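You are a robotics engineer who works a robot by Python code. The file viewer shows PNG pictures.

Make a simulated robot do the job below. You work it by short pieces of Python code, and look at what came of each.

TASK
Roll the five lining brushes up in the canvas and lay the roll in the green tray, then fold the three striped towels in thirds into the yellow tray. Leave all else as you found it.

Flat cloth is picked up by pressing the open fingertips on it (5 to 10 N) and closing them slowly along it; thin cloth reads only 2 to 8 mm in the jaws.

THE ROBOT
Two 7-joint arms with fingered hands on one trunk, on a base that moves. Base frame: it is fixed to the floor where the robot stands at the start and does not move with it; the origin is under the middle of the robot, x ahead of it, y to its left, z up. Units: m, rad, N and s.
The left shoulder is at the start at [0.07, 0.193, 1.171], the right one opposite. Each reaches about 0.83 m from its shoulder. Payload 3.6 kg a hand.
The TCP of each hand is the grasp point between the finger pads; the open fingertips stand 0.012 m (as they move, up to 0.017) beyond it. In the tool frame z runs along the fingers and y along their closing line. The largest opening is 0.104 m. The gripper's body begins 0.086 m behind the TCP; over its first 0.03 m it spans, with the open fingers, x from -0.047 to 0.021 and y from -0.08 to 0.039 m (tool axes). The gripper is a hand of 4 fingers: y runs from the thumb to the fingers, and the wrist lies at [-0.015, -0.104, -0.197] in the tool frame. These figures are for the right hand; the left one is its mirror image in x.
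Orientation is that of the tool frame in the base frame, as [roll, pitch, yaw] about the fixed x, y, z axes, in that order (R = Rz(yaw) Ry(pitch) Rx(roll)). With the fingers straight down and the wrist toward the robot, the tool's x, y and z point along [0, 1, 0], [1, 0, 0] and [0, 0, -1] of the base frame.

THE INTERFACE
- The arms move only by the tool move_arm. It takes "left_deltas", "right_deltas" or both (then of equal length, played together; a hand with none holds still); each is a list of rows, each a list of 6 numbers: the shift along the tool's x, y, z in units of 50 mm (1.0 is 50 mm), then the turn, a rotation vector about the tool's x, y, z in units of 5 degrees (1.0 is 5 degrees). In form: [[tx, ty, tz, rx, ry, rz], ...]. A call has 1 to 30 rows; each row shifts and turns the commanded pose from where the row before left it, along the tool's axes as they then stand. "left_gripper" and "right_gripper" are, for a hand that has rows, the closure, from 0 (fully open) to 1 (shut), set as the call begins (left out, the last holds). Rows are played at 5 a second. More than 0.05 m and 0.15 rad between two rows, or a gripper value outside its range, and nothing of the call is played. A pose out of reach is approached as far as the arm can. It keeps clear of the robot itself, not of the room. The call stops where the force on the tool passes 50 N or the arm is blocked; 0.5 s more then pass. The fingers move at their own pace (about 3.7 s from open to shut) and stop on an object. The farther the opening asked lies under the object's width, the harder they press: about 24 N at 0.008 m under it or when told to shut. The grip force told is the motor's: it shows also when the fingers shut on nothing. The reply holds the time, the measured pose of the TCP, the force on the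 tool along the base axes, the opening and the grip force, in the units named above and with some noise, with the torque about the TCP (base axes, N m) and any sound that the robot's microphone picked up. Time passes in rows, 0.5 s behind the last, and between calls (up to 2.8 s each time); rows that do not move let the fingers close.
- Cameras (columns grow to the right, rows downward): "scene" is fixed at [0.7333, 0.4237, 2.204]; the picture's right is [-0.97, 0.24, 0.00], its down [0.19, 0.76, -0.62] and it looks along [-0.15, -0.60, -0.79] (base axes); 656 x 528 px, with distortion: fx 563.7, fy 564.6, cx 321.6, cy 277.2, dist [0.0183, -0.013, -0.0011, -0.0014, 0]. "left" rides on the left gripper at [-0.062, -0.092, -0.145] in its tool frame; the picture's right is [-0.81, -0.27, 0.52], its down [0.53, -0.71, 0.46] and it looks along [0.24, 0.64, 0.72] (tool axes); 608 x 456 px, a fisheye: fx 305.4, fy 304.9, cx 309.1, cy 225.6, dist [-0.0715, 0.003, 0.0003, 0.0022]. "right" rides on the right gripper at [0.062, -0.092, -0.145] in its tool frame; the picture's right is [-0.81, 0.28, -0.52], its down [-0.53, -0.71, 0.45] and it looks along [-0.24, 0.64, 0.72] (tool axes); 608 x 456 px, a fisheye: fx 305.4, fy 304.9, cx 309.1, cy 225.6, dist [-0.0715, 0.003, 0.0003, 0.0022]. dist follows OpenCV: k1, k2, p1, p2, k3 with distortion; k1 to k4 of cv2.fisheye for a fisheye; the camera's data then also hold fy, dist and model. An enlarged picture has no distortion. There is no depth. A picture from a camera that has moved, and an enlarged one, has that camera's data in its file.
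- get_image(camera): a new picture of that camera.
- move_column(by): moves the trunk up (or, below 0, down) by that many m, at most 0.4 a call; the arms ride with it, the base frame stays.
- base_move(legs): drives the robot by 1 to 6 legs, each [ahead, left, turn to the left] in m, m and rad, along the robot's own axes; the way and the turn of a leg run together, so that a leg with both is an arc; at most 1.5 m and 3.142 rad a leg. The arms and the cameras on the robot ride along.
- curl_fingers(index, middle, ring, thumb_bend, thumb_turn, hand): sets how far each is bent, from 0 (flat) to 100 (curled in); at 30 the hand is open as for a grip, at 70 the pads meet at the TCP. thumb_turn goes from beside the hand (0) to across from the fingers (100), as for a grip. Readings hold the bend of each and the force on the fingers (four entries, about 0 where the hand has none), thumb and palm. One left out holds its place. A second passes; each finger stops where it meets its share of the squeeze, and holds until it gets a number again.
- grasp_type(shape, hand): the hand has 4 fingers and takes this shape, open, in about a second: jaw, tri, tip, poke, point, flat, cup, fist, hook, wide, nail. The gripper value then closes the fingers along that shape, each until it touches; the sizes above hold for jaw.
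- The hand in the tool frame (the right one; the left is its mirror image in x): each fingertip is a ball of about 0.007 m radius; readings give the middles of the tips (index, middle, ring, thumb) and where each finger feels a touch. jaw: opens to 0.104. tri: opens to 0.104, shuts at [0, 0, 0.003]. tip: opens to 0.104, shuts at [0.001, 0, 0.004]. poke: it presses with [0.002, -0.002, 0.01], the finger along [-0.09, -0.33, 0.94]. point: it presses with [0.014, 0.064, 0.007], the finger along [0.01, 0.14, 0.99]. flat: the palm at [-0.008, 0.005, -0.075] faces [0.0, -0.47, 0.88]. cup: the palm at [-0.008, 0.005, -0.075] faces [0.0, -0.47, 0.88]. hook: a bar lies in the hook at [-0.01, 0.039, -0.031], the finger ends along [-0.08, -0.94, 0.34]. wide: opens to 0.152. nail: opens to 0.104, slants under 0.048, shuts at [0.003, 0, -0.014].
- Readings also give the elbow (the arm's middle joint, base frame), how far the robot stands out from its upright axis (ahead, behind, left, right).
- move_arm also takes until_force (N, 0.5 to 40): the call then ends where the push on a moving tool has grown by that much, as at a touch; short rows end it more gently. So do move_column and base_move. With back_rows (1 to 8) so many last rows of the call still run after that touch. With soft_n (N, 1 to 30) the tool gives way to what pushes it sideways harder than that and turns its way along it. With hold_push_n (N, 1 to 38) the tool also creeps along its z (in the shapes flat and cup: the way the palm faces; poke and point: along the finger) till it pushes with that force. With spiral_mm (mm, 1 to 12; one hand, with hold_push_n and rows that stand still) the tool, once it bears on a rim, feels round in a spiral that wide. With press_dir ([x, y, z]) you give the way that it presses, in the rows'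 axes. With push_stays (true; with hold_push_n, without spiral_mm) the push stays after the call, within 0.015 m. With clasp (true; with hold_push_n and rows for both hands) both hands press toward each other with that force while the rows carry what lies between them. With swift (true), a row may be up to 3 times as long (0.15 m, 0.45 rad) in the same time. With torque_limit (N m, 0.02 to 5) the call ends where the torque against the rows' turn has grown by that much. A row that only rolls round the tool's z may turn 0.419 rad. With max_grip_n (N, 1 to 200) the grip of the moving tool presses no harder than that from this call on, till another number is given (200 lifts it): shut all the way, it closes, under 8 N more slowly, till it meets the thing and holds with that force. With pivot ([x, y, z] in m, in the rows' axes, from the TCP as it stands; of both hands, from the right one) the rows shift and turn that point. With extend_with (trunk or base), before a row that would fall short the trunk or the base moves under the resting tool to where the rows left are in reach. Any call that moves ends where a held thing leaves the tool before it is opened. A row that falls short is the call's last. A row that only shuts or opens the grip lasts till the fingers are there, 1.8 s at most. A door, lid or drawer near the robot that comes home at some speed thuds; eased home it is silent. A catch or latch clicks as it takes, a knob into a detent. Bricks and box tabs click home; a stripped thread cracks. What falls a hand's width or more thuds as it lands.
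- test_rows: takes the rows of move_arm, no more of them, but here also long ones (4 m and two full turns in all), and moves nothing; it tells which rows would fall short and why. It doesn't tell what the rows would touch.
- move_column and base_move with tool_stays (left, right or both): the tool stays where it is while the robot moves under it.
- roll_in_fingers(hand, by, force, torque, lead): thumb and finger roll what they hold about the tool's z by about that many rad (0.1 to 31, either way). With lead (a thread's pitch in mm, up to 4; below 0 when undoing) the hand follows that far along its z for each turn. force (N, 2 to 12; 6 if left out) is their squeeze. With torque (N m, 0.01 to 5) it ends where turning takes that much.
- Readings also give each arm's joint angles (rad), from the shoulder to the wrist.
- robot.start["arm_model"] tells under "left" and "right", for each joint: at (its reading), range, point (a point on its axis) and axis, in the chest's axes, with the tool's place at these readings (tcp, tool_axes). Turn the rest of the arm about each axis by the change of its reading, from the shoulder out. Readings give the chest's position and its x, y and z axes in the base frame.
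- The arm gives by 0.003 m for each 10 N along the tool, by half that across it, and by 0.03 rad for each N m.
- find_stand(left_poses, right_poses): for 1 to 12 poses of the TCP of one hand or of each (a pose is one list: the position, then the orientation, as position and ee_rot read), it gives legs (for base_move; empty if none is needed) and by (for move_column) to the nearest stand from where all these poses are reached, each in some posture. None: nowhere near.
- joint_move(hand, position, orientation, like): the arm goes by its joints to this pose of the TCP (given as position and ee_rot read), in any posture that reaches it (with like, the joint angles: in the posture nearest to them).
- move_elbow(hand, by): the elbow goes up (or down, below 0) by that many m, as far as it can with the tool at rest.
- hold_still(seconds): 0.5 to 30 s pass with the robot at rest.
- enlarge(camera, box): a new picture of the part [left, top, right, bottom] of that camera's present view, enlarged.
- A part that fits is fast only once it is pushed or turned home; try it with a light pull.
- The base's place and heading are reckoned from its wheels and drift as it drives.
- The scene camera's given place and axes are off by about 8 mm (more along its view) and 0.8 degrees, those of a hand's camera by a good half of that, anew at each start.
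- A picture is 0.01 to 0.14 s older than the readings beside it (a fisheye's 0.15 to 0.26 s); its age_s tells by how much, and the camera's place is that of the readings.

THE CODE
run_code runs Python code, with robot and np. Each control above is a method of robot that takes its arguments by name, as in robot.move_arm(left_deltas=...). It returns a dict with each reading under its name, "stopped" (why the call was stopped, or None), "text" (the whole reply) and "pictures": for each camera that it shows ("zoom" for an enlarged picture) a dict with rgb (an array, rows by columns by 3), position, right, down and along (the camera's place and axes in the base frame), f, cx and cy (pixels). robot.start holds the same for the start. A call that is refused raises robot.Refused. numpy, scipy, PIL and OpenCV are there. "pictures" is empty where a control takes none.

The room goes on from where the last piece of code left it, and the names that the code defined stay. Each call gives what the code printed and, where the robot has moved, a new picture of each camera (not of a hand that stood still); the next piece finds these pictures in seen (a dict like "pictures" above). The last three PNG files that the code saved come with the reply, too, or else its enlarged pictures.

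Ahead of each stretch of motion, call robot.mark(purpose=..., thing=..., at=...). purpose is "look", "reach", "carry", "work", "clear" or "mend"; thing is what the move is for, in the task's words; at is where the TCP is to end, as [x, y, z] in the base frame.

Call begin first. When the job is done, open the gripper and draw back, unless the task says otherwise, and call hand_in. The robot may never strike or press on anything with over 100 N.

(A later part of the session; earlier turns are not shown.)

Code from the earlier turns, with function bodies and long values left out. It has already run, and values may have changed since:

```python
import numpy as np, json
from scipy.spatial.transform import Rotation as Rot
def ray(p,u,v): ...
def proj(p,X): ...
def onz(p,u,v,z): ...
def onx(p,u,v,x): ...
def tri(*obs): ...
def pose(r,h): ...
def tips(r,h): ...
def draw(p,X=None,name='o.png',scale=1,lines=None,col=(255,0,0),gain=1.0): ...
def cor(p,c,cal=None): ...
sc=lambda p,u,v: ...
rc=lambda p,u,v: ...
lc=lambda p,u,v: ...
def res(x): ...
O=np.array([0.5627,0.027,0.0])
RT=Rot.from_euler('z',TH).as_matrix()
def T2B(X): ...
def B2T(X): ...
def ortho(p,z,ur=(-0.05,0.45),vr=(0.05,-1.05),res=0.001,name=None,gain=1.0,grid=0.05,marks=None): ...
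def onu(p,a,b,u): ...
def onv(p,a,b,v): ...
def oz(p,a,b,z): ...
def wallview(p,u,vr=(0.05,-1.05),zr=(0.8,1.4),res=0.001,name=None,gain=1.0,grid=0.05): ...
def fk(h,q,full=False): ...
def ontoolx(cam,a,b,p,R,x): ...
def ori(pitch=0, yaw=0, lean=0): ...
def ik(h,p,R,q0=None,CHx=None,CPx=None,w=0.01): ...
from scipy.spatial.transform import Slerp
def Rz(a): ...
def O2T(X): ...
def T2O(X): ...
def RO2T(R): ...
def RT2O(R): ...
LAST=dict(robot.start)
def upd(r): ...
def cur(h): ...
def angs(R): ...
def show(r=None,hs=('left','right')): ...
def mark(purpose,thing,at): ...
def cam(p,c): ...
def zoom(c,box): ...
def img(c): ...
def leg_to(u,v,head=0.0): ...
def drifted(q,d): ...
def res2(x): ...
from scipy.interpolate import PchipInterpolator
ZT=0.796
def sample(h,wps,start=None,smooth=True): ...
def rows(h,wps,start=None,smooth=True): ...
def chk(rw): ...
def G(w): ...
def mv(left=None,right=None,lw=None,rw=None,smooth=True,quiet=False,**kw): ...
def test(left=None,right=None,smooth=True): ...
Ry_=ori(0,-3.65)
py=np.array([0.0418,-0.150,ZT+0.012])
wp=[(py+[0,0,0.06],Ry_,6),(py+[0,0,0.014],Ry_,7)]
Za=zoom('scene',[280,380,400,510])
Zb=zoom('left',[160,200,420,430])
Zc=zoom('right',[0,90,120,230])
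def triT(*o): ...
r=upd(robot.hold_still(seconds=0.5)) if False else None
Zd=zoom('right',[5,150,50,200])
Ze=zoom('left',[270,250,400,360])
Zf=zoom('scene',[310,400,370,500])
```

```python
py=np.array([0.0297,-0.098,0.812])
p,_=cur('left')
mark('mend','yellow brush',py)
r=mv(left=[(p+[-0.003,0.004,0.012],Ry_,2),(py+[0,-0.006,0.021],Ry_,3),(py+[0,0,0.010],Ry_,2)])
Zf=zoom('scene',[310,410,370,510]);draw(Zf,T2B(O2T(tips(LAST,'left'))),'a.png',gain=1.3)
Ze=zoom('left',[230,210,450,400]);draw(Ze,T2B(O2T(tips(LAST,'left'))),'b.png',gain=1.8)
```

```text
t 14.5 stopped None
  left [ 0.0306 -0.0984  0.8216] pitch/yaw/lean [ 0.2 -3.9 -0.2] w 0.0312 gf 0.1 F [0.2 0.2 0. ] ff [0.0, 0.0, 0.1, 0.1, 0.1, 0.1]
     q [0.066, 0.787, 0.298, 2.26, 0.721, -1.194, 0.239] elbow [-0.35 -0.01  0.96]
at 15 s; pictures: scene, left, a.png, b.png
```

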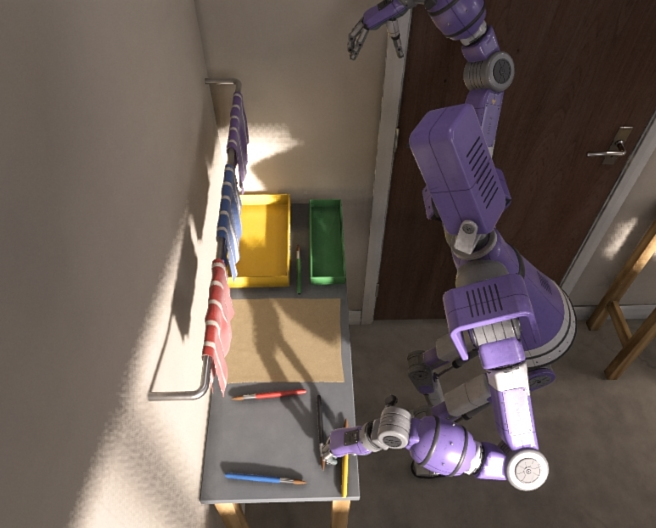

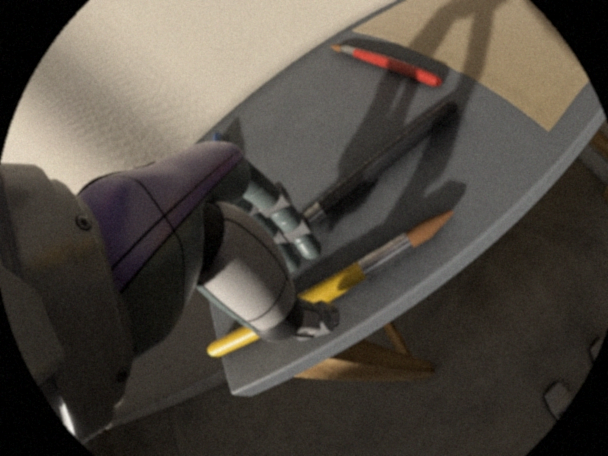

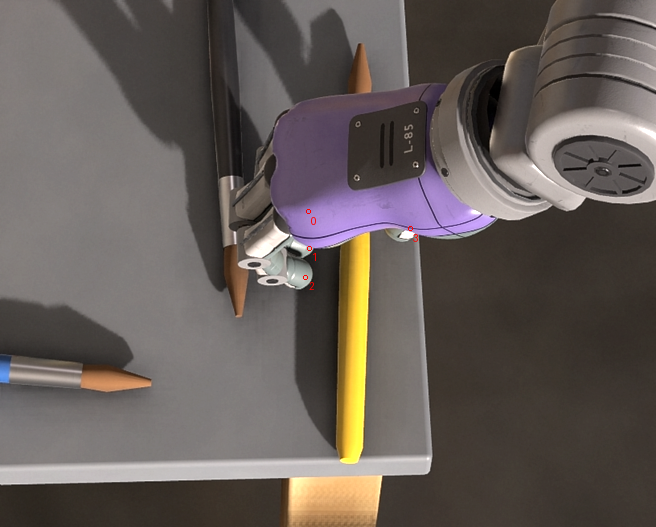

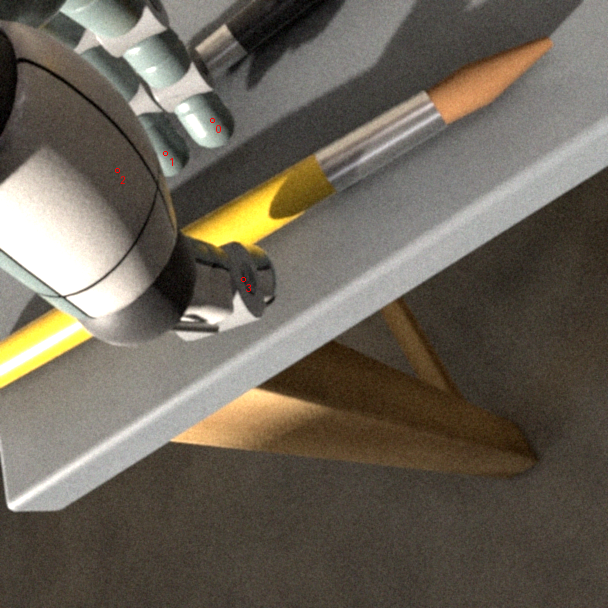

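```python
mark('reach','yellow brush',py)
r=mv(left=[(py+[0,0,-0.008],Ry_,10)],until_force=2.5)
print(r['left_touch'] if 'left_touch' in r else None, O2T(tips(LAST,'left')))
```

```text
t 16.6 stopped stopped in row 8 (left hand): the force on the tool changed by as much as was asked; the commanded pose now lies on the row's line, as far along as the tool got
  left [ 0.0299 -0.0982  0.8123] pitch/yaw/lean [ 0.2 -3.9  0.3] w 0.032 gf 0.0 F [-0.   0.2  0.2] ff [0.2, 0.0, 0.1, 0.0, 0.0, 0.1]
     q [0.059, 0.775, 0.279, 2.246, 0.695, -1.173, 0.232] elbow [-0.35 -0.02  0.96]
None [[ 0.0531 -0.106   0.8082]
 [ 0.0533 -0.0884  0.8082]
 [ 0.0555 -0.0734  0.8123]
 [ 0.0054 -0.096   0.8096]]
at 17 s; pictures: scene, left
```

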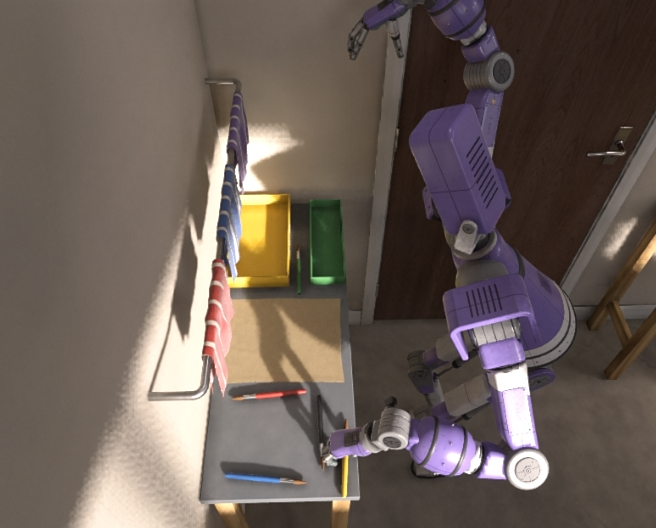

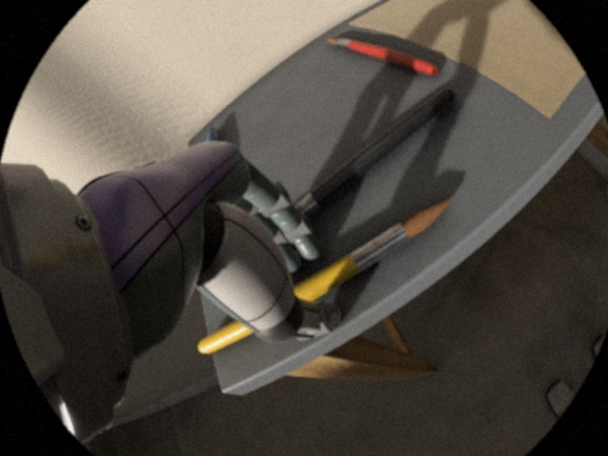

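```python
ZT=0.8005
def still(h,n):
    return [[0.0]*6]*n
def grip(lw=None,rw=None,n=1,**kw):
    a={}
    if lw is not None: a.update(left_deltas=[[0.0]*6]*n,left_gripper=G(lw))
    if rw is not None: a.update(right_deltas=[[0.0]*6]*n,right_gripper=G(rw))
    r=upd(robot.move_arm(**a,**kw));show(r,[h for h,w in(('left',lw),('right',rw)) if w is not None]);return r
r=grip(lw=0.0,max_grip_n=12)
print(r['left_fingertips'],r.get('left_touch'))
Ze=zoom('left',[230,210,450,400]);draw(Ze,T2B(O2T(tips(LAST,'left'))),'b.png',gain=1.8)
```

```text
t 18.2 stopped None
  left [ 0.0299 -0.0983  0.8128] pitch/yaw/lean [ 0.2 -3.6  0.4] w 0.01 gf 11.9 F [-0.1  0.8  2.6] ff [5.2, 2.9, 2.7, 0.1, 10.8, 0.0]
     q [0.061, 0.773, 0.279, 2.25, 0.688, -1.178, 0.237] elbow [-0.35 -0.02  0.96]
[[-0.0043, 0.01, 0.0037], [0.0111, 0.0097, 0.0037], [0.0272, 0.0081, 0.0008], [-0.0001, -0.0162, 0.0023]] [[-0.0059, 0.005, 0.006], [0.0115, 0.0052, 0.0057], [0.027, 0.0023, 0.0019], [-0.0004, -0.0111, 0.0056]]
at 18 s; pictures: scene, left, b.png
```

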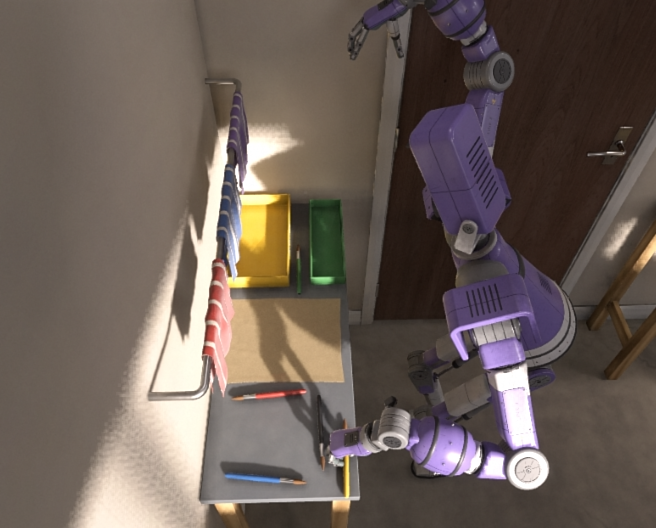

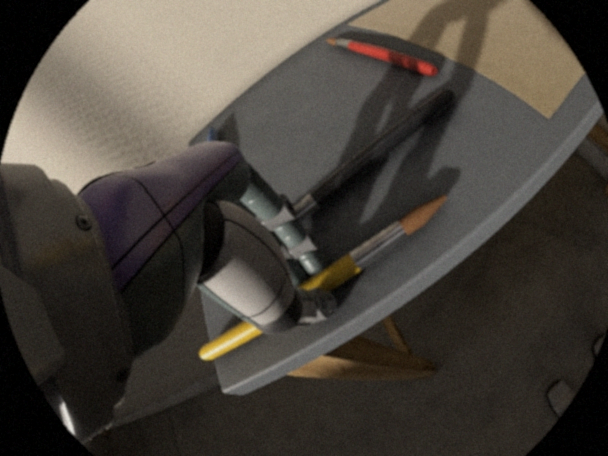

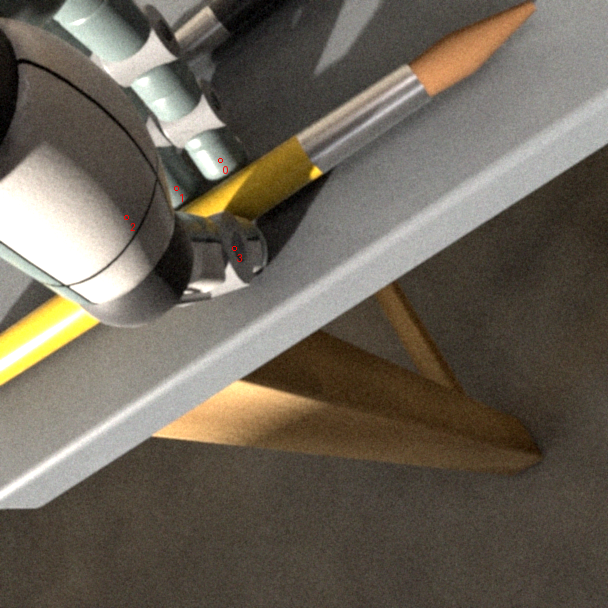

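```python
p,R=cur('left')
Rp=ori(0,-1.5)
pt=np.array([0.128,-0.453,0.816])
wp=[(p+[0.001,-0.002,0.016],R,2),(p+[0.02,-0.06,0.045],R,3),(pt+[-0.01,0.04,0.035],Rp,7),(pt+[0,0,0.008],Rp,3)]
print(chk(rows('left',wp)))
mark('carry','yellow brush',pt)
r=mv(left=wp)
print(r['left_fingertips'],r.get('left_touch'))
ortho(img('left'),0.818,ur=(-0.02,0.40),vr=(-0.25,-0.67),res=0.0006,name='a.png',gain=1.4);
Zs=zoom('scene',[220,280,370,400]);draw(Zs,None,'b.png',gain=1.3)
```

```text
(15, 0.0453, 0.005)
t 19.3 stopped stopped in row 4 (left hand): the held thing left the tool; the commanded pose is now the measured one
  left [ 0.0388 -0.1221  0.846 ] pitch/yaw/lean [ 0.1 -3.4  0.4] w 0.0 gf 0.2 F [ 0.   0.3 -0.3] ff [0.0, 0.0, 0.0, 0.0, 0.0, 0.0]
     q [0.168, 0.808, 0.225, 2.334, 0.679, -1.312, 0.346] elbow [-0.33 -0.01  0.96]
[[-0.0056, 0.0054, 0.0045], [0.011, 0.0049, 0.0038], [0.0285, 0.0039, -0.0006], [0.0001, -0.0101, 0.0033]] None
at 19 s; pictures: scene, left, a.png, b.png
```

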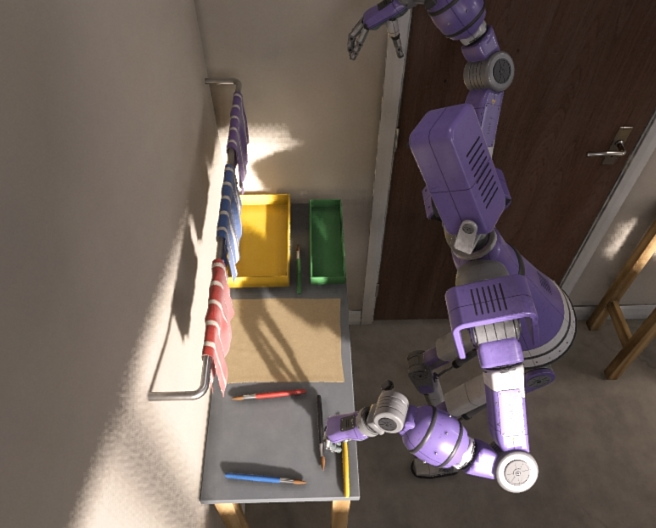

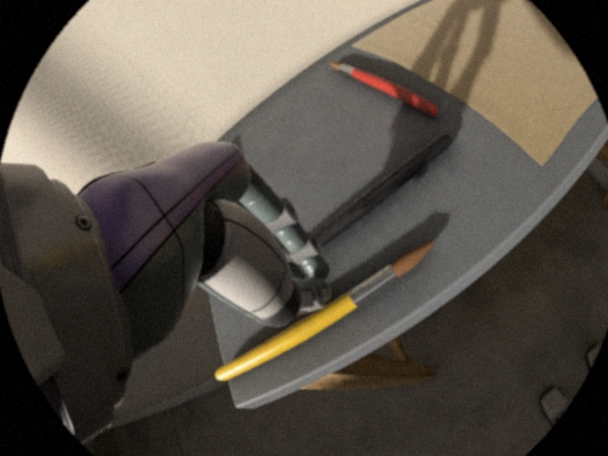

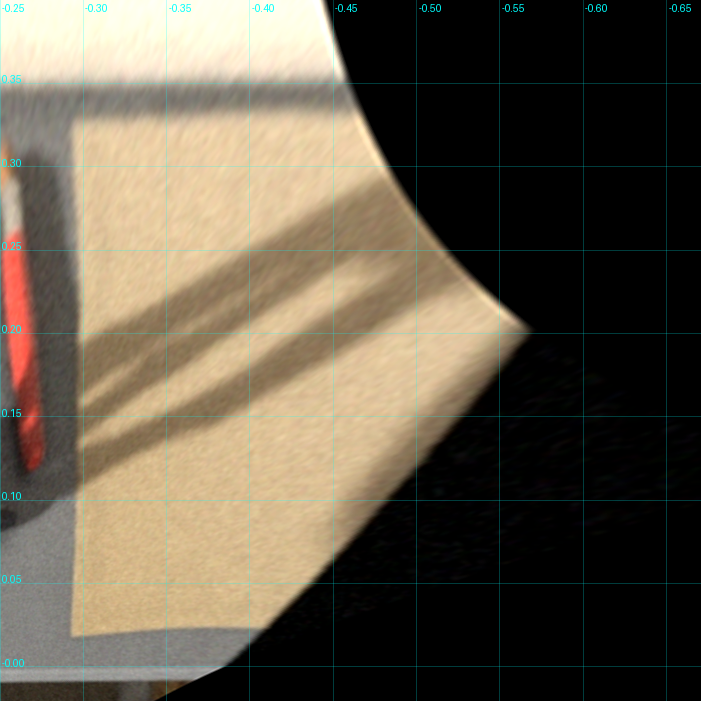

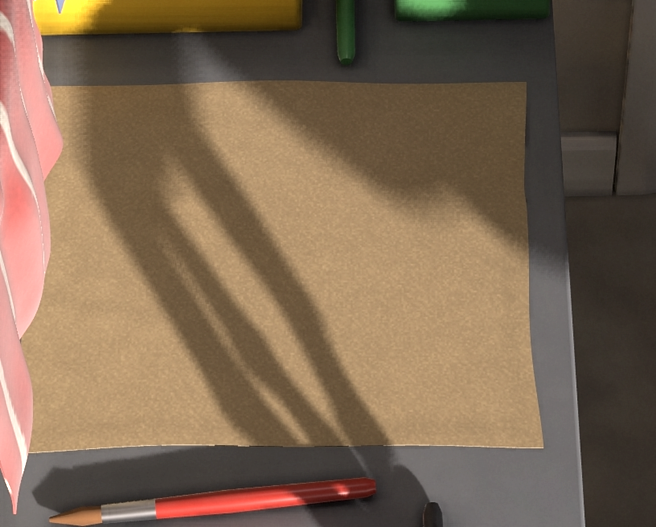

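```python
Za=zoom('scene',[310,410,370,510]);draw(Za,None,'a.png',gain=1.3)
Zb=zoom('left',[200,220,450,420]);draw(Zb,None,'b.png',gain=1.6)
mark('mend','yellow brush',[0.027,-0.098,0.80])
r=upd(robot.grasp_type(shape='nail',hand='left'));show(r,['left']);print(r['left_fingertips'],r['left_bend'])
ortho(Zb,0.8075,ur=(-0.02,0.14),vr=(0.04,-0.24),res=0.0003,name='c.png',gain=1.4,grid=0.02);
```

```text
t 20.2 stopped None
  left [ 0.0383 -0.1218  0.8462] pitch/yaw/lean [ 0.2 -3.5  0.4] w 0.0984 gf 0.0 F [0.2 0.5 0. ] ff [0.0, 0.0, 0.0, 0.0, 0.1, 0.0]
     q [0.166, 0.808, 0.229, 2.334, 0.681, -1.311, 0.344] elbow [-0.33 -0.01  0.96]
[[-0.0017, 0.057, 0.003], [0.0095, -0.0059, -0.0431], [0.0252, -0.0086, -0.0533], [0.0004, -0.0581, 0.0022]] [31.0, 91.0, 94.0, 32.0, 98.0]
at 20 s; pictures: scene, left, a.png, b.png, c.png
```

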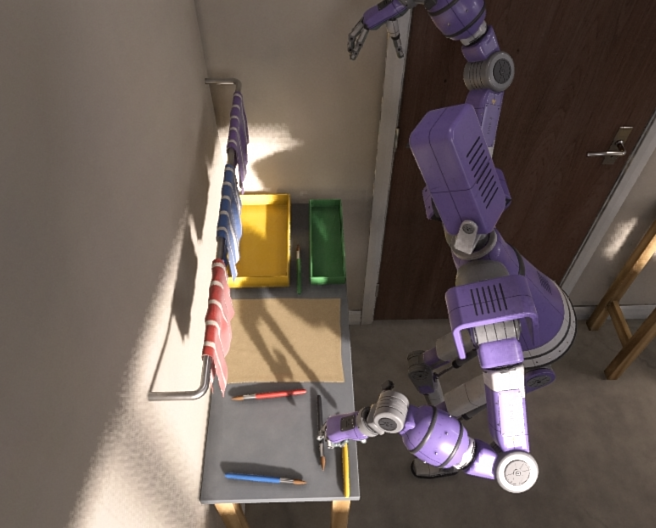

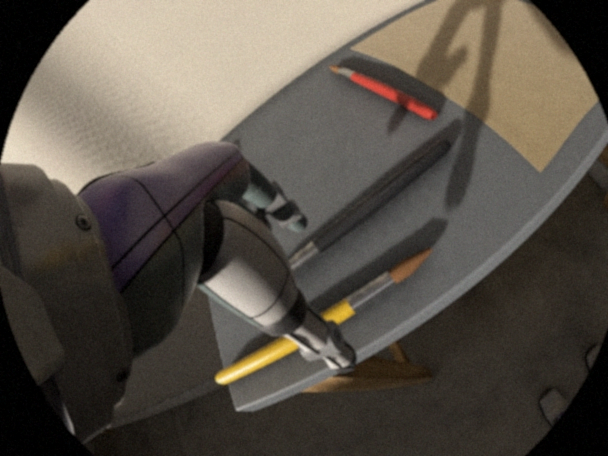

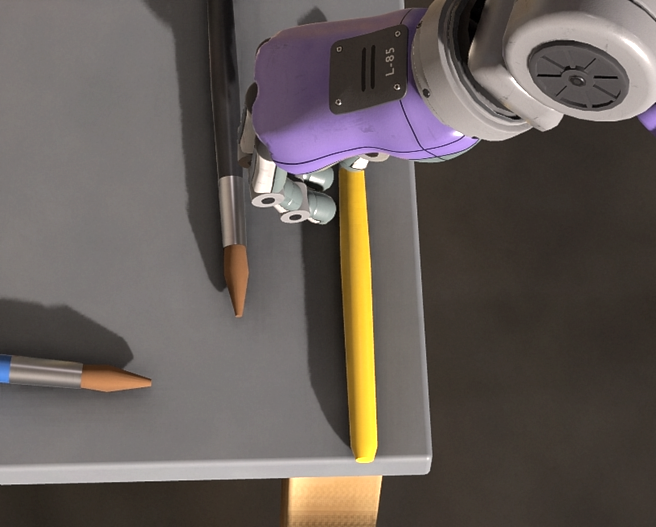

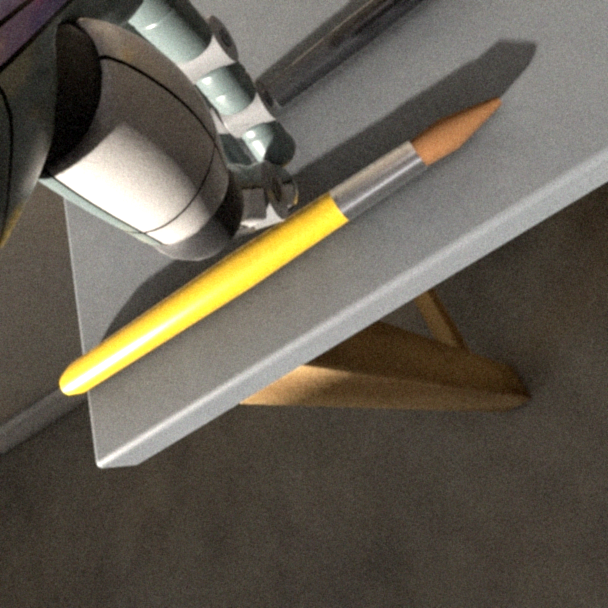

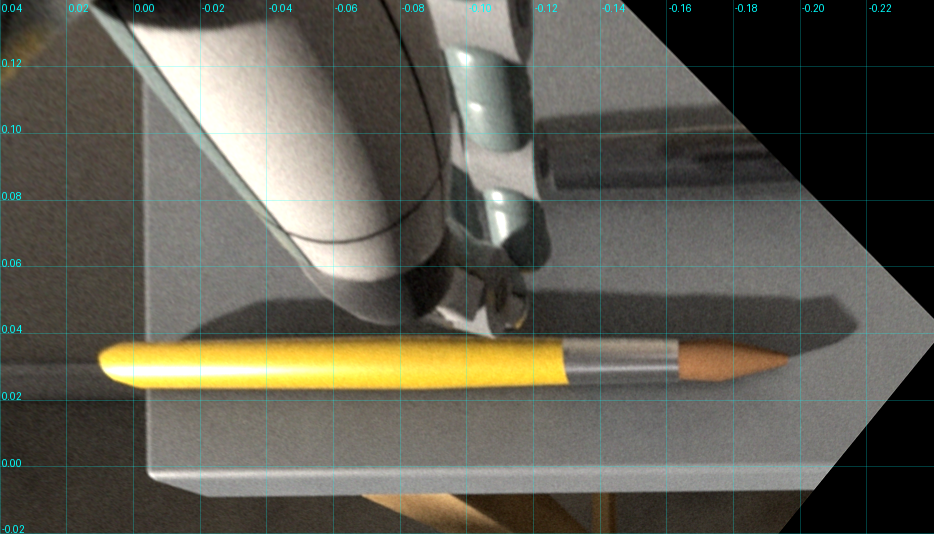

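```python
py=np.array([0.030,-0.091,0.80]);Ry_=ori(0,0)
mark('reach','yellow brush',py)
r=mv(left=[(py+[0,0,0.038],Ry_,8),(py+[0,0,0.028],Ry_,6)],lw=0.026)
print(r['left_fingertips'],r['left_bend']);print(O2T(tips(LAST,'left')))
Zb=zoom('left',[230,200,450,400]);draw(Zb,T2B(O2T(tips(LAST,'left'))),'b.png',gain=1.6)
Zd=zoom('right',[5,145,50,195]);draw(Zd,T2B(O2T(tips(LAST,'left'))),'c.png',gain=1.6)
```

```text
t 23.4 stopped None
  left [ 0.0307 -0.0913  0.8276] pitch/yaw/lean [ 0.2 -0.   0.2] w 0.0276 gf 0.1 F [ 0.3  0.3 -0.2] ff [0.1, 0.0, 0.0, 0.0, 0.0, 0.1]
     q [0.072, 0.777, 0.312, 2.278, 0.679, -1.236, 0.302] elbow [-0.35 -0.02  0.96]
[[-0.0014, 0.021, -0.014], [0.0088, -0.0036, -0.047], [0.0257, -0.0072, -0.0545], [-0.0017, -0.0222, -0.0147]] [71.0, 93.0, 95.0, 50.0, 100.0]
[[ 0.0517 -0.0927  0.8417]
 [ 0.0269 -0.0826  0.8746]
 [ 0.0233 -0.0657  0.8822]
 [ 0.0085 -0.093   0.8422]]
at 23 s; pictures: scene, left, b.png, c.png
```

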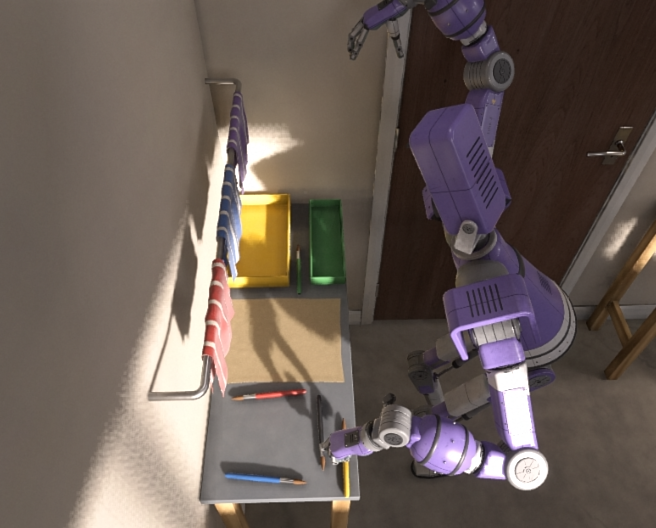

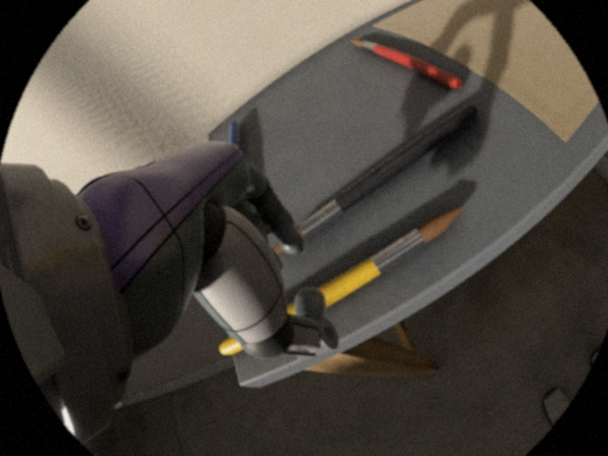

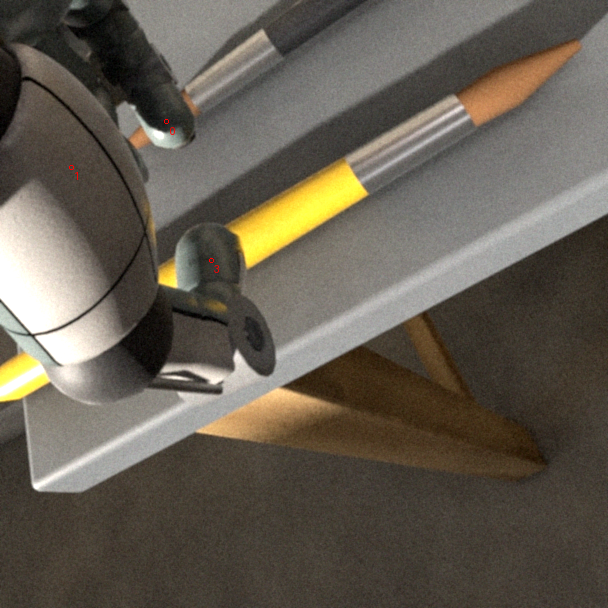

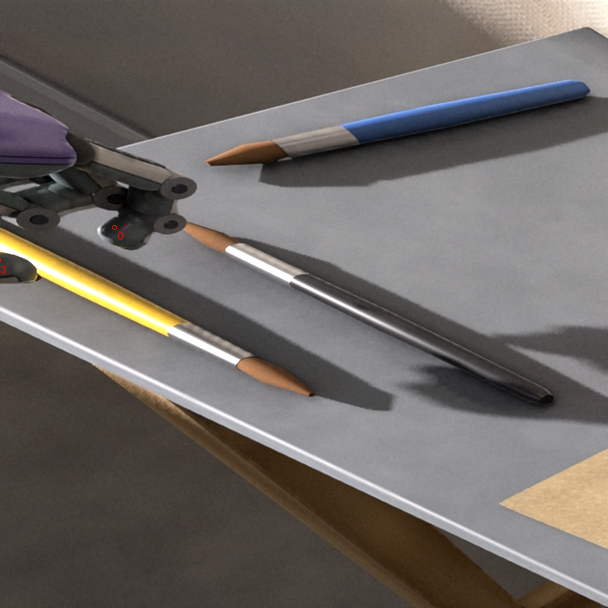

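```python
r=mv(left=[(py+[0,0,0.004],Ry_,3),(py+[0,0,0.0],Ry_,1)])
r=upd(robot.move_arm(left_deltas=[[0.0]*6]*4,hold_push_n=3));show(r,['left']);print(r['left_fingertips'],r.get('left_touch'))
```

```text
t 24.4 stopped None
  left [ 0.0295 -0.0911  0.8   ] pitch/yaw/lean [-0.4 -0.  -0.3] w 0.0276 gf 0.0 F [0.2 0.4 0.2] ff [0.0, 0.0, 0.0, 0.0, 0.1, 0.0]
     q [0.061, 0.747, 0.271, 2.218, 0.649, -1.169, 0.274] elbow [-0.35 -0.02  0.95]
t 25.6 stopped None
  left [ 0.0293 -0.0911  0.7953] pitch/yaw/lean [-0.4 -0.  -0.3] w 0.0276 gf 0.2 F [-0.   0.2 -0.2] ff [0.0, 0.1, 0.0, 0.0, 0.1, 0.0]
     q [0.059, 0.74, 0.262, 2.21, 0.639, -1.155, 0.269] elbow [-0.36 -0.02  0.95]
[[-0.0014, 0.021, -0.014], [0.0088, -0.0036, -0.047], [0.0257, -0.0072, -0.0545], [-0.0017, -0.0222, -0.0147]] None
at 26 s; pictures: scene, left
```

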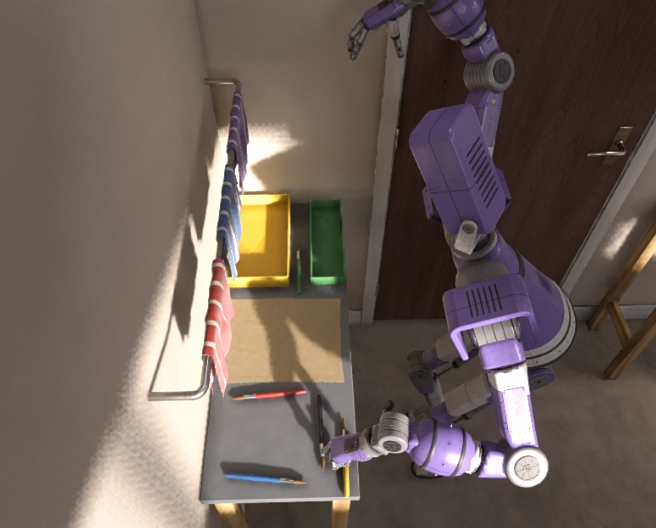

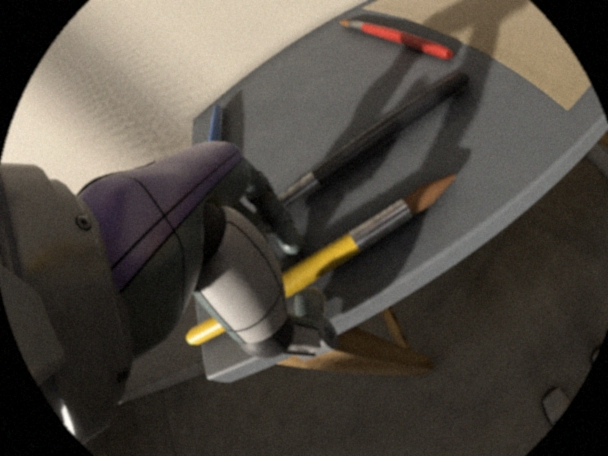

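```python
def press(hs,n=3,f=3,**kw):
    r=upd(robot.move_arm(**{h+'_deltas':[[0.0]*6]*n for h in hs},hold_push_n=f,**kw));show(r,hs);return r
r=press(['left'],3,3);print(r.get('left_touch'))
if r['left_force'][2]>1.5:
    r=grip(lw=0.0,n=7,max_grip_n=5,hold_push_n=3);print(r['left_fingertips'],r.get('left_touch'))
Zb=zoom('left',[230,200,450,400]);draw(Zb,T2B(O2T(tips(LAST,'left'))),'b.png',gain=1.8)
Zd=zoom('right',[0,150,40,195]);draw(Zd,T2B(O2T(tips(LAST,'left'))),'c.png',gain=1.6)
```

```text
t 26.7 stopped None
  left [ 0.0301 -0.0908  0.7928] pitch/yaw/lean [-0.2  0.1 -0.3] w 0.0272 gf 0.1 F [0.6 0.7 2.9] ff [3.1, 0.1, 0.0, 0.0, 0.0, 0.0]
     q [0.058, 0.737, 0.258, 2.203, 0.634, -1.145, 0.265] elbow [-0.36 -0.03  0.95]
[[-0.0061, 0.0157, -0.006], None, None, None]
t 29.1 stopped None
  left [ 0.0298 -0.0912  0.7928] pitch/yaw/lean [-0.2 -0.  -0.3] w 0.0124 gf 5.5 F [ 0.4 -0.2  3. ] ff [7.0, 0.1, 0.0, 0.1, 5.2, 0.0]
     q [0.058, 0.737, 0.258, 2.203, 0.637, -1.147, 0.265] elbow [-0.36 -0.03  0.95]
[[-0.003, 0.0124, -0.014], [0.009, -0.0034, -0.0564], [0.0251, -0.0058, -0.0638], [-0.0031, -0.0143, -0.0154]] [[-0.0033, 0.0112, -0.0127], None, None, [-0.0029, -0.0091, -0.014]]
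at 29 s; pictures: scene, left, b.png, c.png
```

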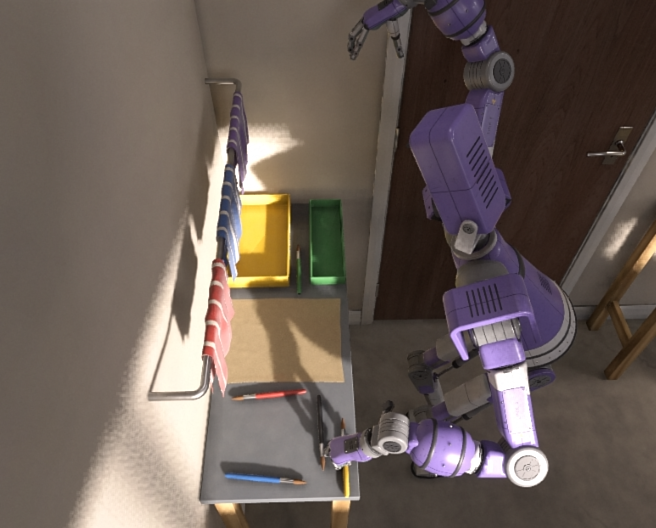

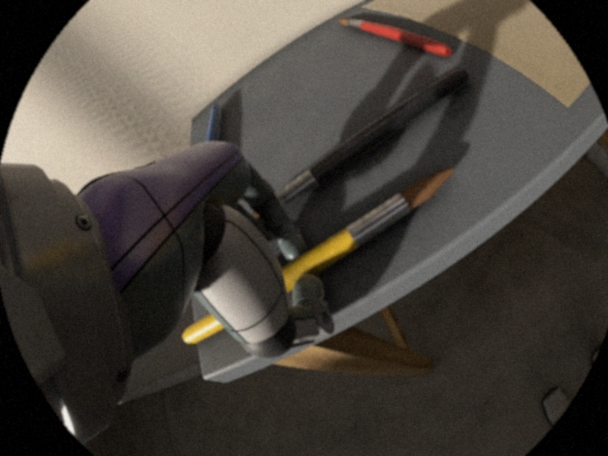

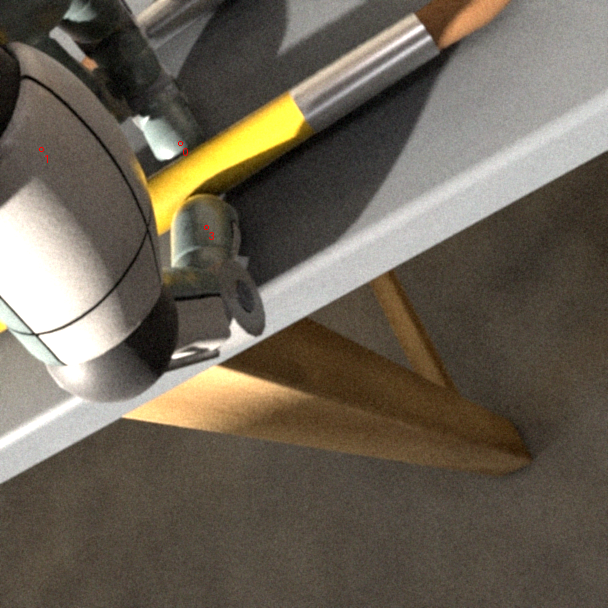

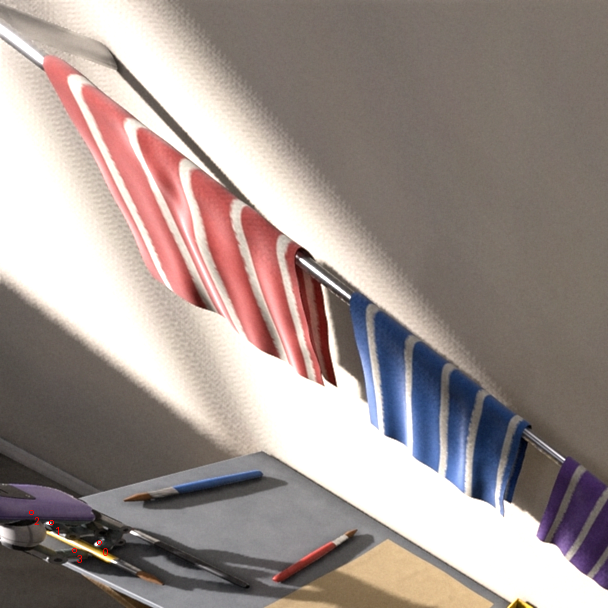

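```python
ZT=0.799
p,R=cur('left')
Rp=ori(0,0)
pt=np.array([0.126,-0.444,0.797])
wp=[(p+[0,0,0.024],R,3),(p+[0.025,-0.05,0.045],R,4),(pt+[-0.008,0.04,0.04],Rp,9),(pt+[0,0,0.012],Rp,4)]
print(chk(rows('left',wp)))
mark('carry','yellow brush',pt)
r=mv(left=wp)
print(r['left_fingertips'],r.get('left_touch'))
ortho(img('left'),0.822,ur=(-0.02,0.30),vr=(-0.25,-0.67),res=0.0006,name='a.png',gain=1.4);
Zs=zoom('scene',[220,280,370,400]);draw(Zs,None,'b.png',gain=1.3)
Zd=zoom('right',[30,130,180,260]);draw(Zd,T2B(O2T(tips(LAST,'left'))),'c.png',gain=1.3)
```

```text
(20, 0.037, 0.001)
t 33.5 stopped None
  left [ 0.1264 -0.4438  0.8066] pitch/yaw/lean [0.  0.1 0. ] w 0.0112 gf 5.2 F [-0.1  0.1 -0.3] ff [4.1, 0.0, 0.0, 0.0, 3.8, 0.0]
     q [0.923, 0.155, -0.84, 1.894, -0.052, -1.635, 0.843] elbow [-0.14 -0.21  0.9 ]
[[-0.004, 0.0107, -0.0127], [0.009, -0.0034, -0.0564], [0.0251, -0.0046, -0.0633], [-0.0031, -0.0143, -0.0154]] [[-0.0039, 0.0074, -0.0151], None, None, [-0.0024, -0.0085, -0.0134]]
at 33 s; pictures: scene, left, a.png, b.png, c.png
```

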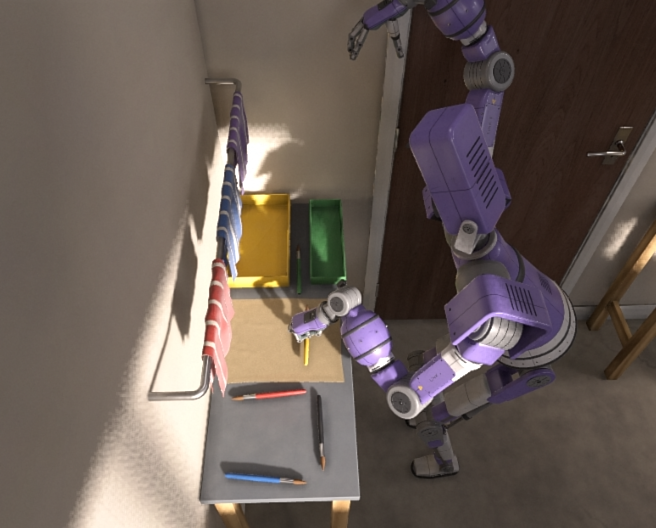

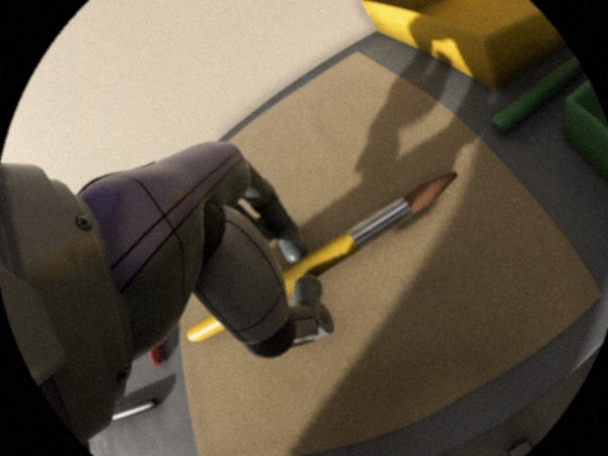

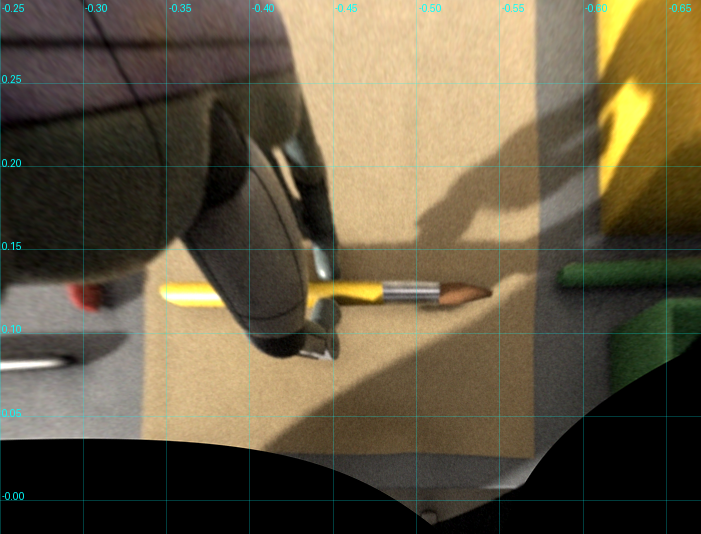

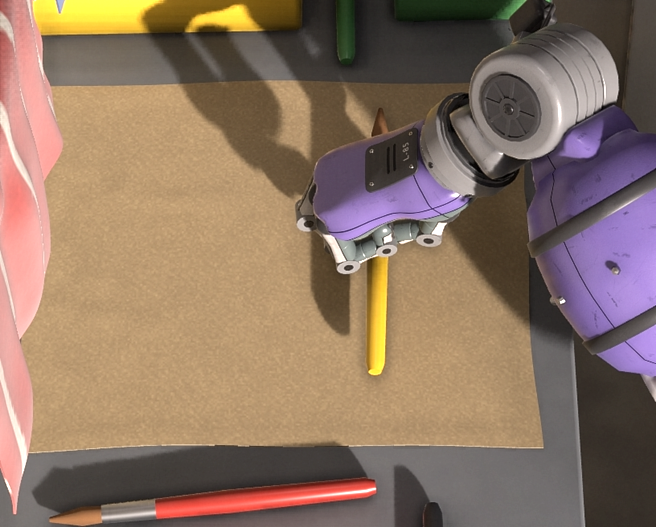

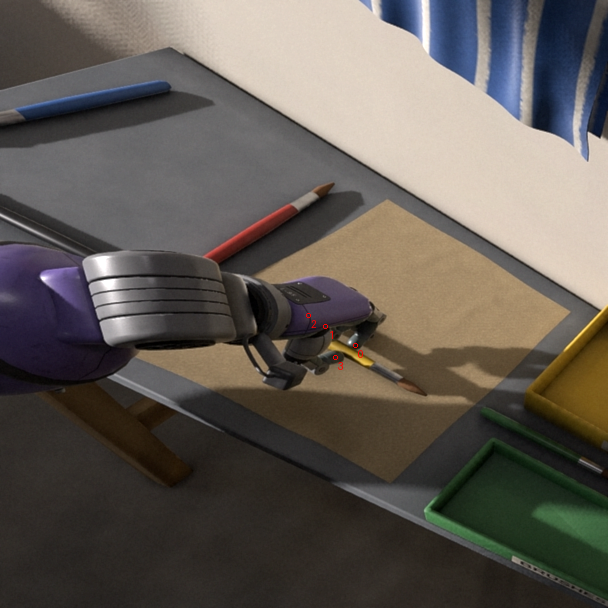

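```python
r=mv(left=[(pt+[0,0,-0.003],Rp,5)],until_force=1.5)
print(r['left_fingertips'],r.get('left_touch'))
mark('clear','yellow brush',pt+[0,0,0.03])
r=grip(lw=0.026)
pg=np.array([0.1495,-0.612,0.80]);Rg=ori(0,1.0)
p,R=cur('left')
wp=[(p+[0,0,0.025],R,2),(pg+[0,0.03,0.05],Rg,5),(pg+[0,0.002,0.03],Rg,3)]
test(left=wp+[(pg+[0,0,-0.008],Rg,2)])
mark('reach','green brush',pg)
r=mv(left=wp)
Zb=zoom('left',[240,150,500,400]);draw(Zb,T2B(O2T(tips(LAST,'left'))),'b.png',gain=1.8)
ortho(Zb,0.8055,ur=(0.08,0.24),vr=(-0.54,-0.78),res=0.0003,name='a.png',gain=1.8,grid=0.02);
Zs=zoom('scene',[250,240,370,380]);draw(Zs,T2B(O2T(tips(LAST,'left'))),'c.png',gain=1.3)
```

```text
t 35.2 stopped stopped in row 5 (left hand): the force on the tool changed by as much as was asked; the commanded pose now lies on the row's line, as far along as the tool got
  left [ 0.1261 -0.4432  0.7958] pitch/yaw/lean [ 0.1  0.1 -0.1] w 0.01 gf 5.4 F [0.5 0.1 0.9] ff [4.2, 0.0, 0.1, 0.0, 4.2, 0.0]
     q [0.906, 0.162, -0.843, 1.876, -0.061, -1.6, 0.848] elbow [-0.14 -0.21  0.89]
[[-0.0029, 0.0117, -0.0135], [0.009, -0.0034, -0.0564], [0.0251, -0.0046, -0.0633], [-0.0031, -0.0143, -0.0154]] [[-0.0036, 0.0072, -0.0153], None, None, [-0.0017, -0.0075, -0.0139]]
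t 36.7 stopped None
  left [ 0.1261 -0.4431  0.7955] pitch/yaw/lean [ 0.1  0.1 -0.1] w 0.0268 gf 0.1 F [0.2 0.  0. ] ff [0.0, 0.0, 0.1, 0.1, 0.0, 0.1]
     q [0.906, 0.162, -0.843, 1.876, -0.061, -1.6, 0.848] elbow [-0.14 -0.21  0.89]
L (12, 0.0391, 0.003)
every row is in reach
left fingertips at the last pose, as now bent (base frame): [[0.593, -0.603, 0.805], [0.57, -0.588, 0.839], [0.571, -0.572, 0.847], [0.551, -0.596, 0.806]]
t 39.2 stopped None
  left [ 0.1484 -0.6104  0.8296] pitch/yaw/lean [-0.1  0.8  0.2] w 0.0268 gf 0.1 F [0.1 0.1 0. ] ff [0.0, 0.1, 0.1, 0.1, 0.0, 0.0]
     q [1.346, -0.202, -1.213, 1.332, 0.129, -1.604, 1.225] elbow [-0.05 -0.33  0.98]
at 39 s; pictures: scene, left, b.png, a.png, c.png
```

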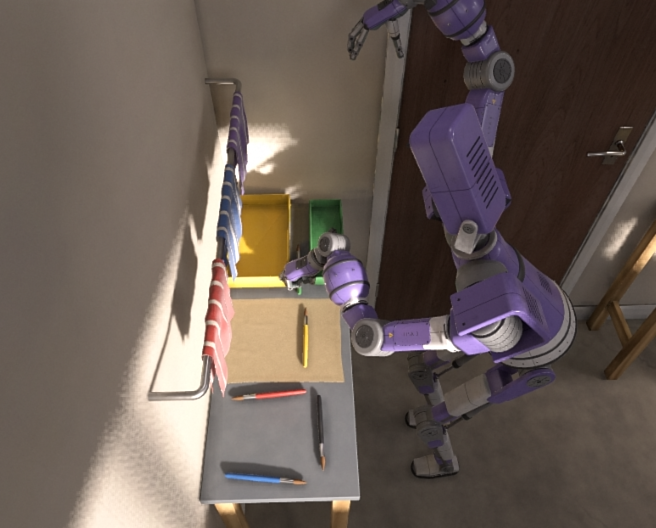

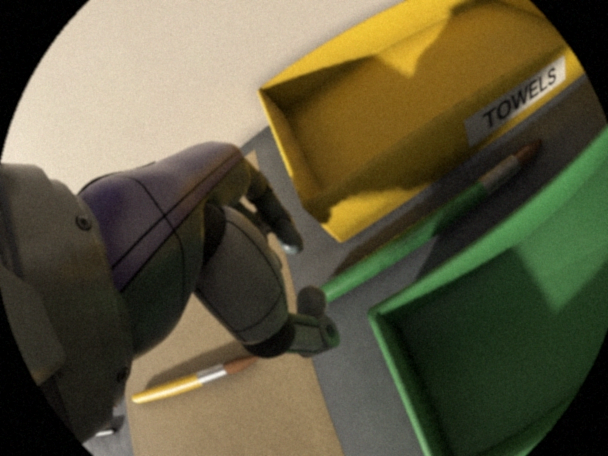

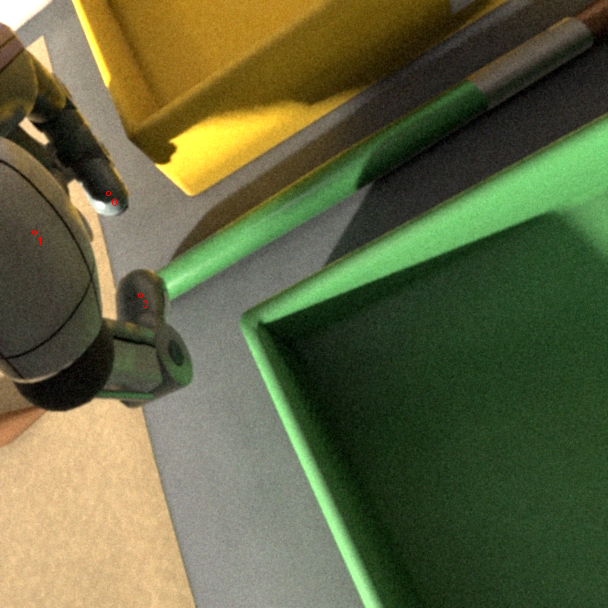

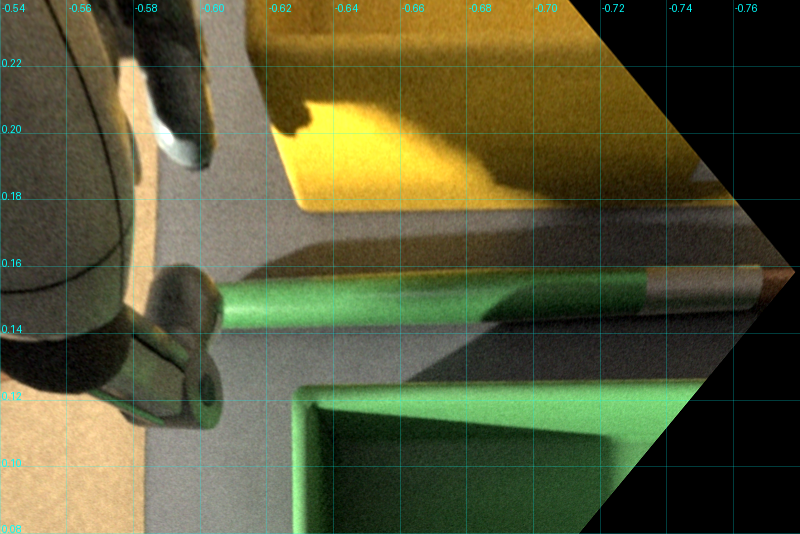

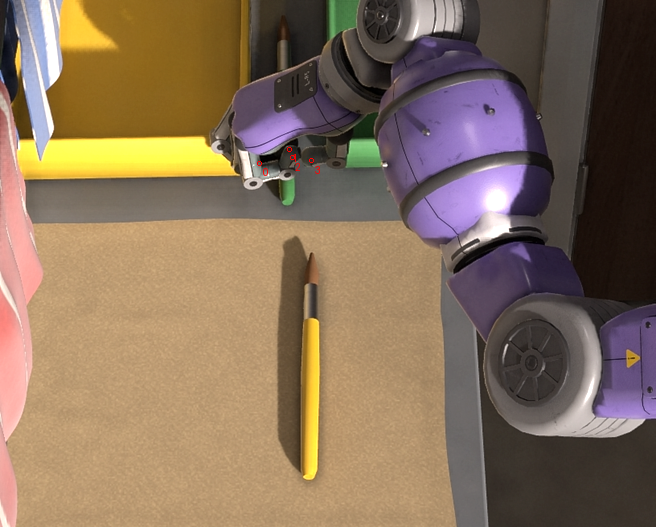

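```python
pg=np.array([0.1495,-0.614,0.7945]);Rg=ori(0,1.0,-6)
r=mv(left=[(pg+[0,0.001,0.012],Rg,3),(pg+[0,0,0.001],Rg,3)])
print(r.get('left_touch'))
if abs(r['left_force'][2])<4 and np.hypot(*r['left_force'][:2])<1.5:
    r=press(['left'],3,3);print(r.get('left_touch'))
Zb=zoom('left',[240,150,450,380]);draw(Zb,T2B(O2T(tips(LAST,'left'))),'b.png',gain=1.8)
Zs=zoom('scene',[265,250,335,310]);draw(Zs,T2B(O2T(tips(LAST,'left'))),'c.png',gain=1.3)
```

```text
t 40.9 stopped None
  left [ 0.1501 -0.6139  0.7953] pitch/yaw/lean [-0.3  1.2 -6.1] w 0.0268 gf 0.0 F [ 0.   0.4 -0.5] ff [0.1, 0.0, 0.0, 0.0, 0.0, 0.0]
     q [1.398, -0.119, -1.37, 1.328, 0.257, -1.424, 1.422] elbow [-0.04 -0.3   0.99]
None
t 41.6 stopped None
  left [ 0.1503 -0.6148  0.7925] pitch/yaw/lean [-0.3  1.2 -6.1] w 0.0268 gf 0.1 F [-0.3  0.8  2.4] ff [1.7, 0.0, 0.0, 0.0, 1.2, 0.0]
     q [1.395, -0.122, -1.372, 1.316, 0.251, -1.415, 1.422] elbow [-0.04 -0.31  0.99]
[[-0.0018, 0.0205, -0.0066], None, None, [0.0021, -0.0235, -0.0077]]
at 42 s; pictures: scene, left, b.png, c.png
```

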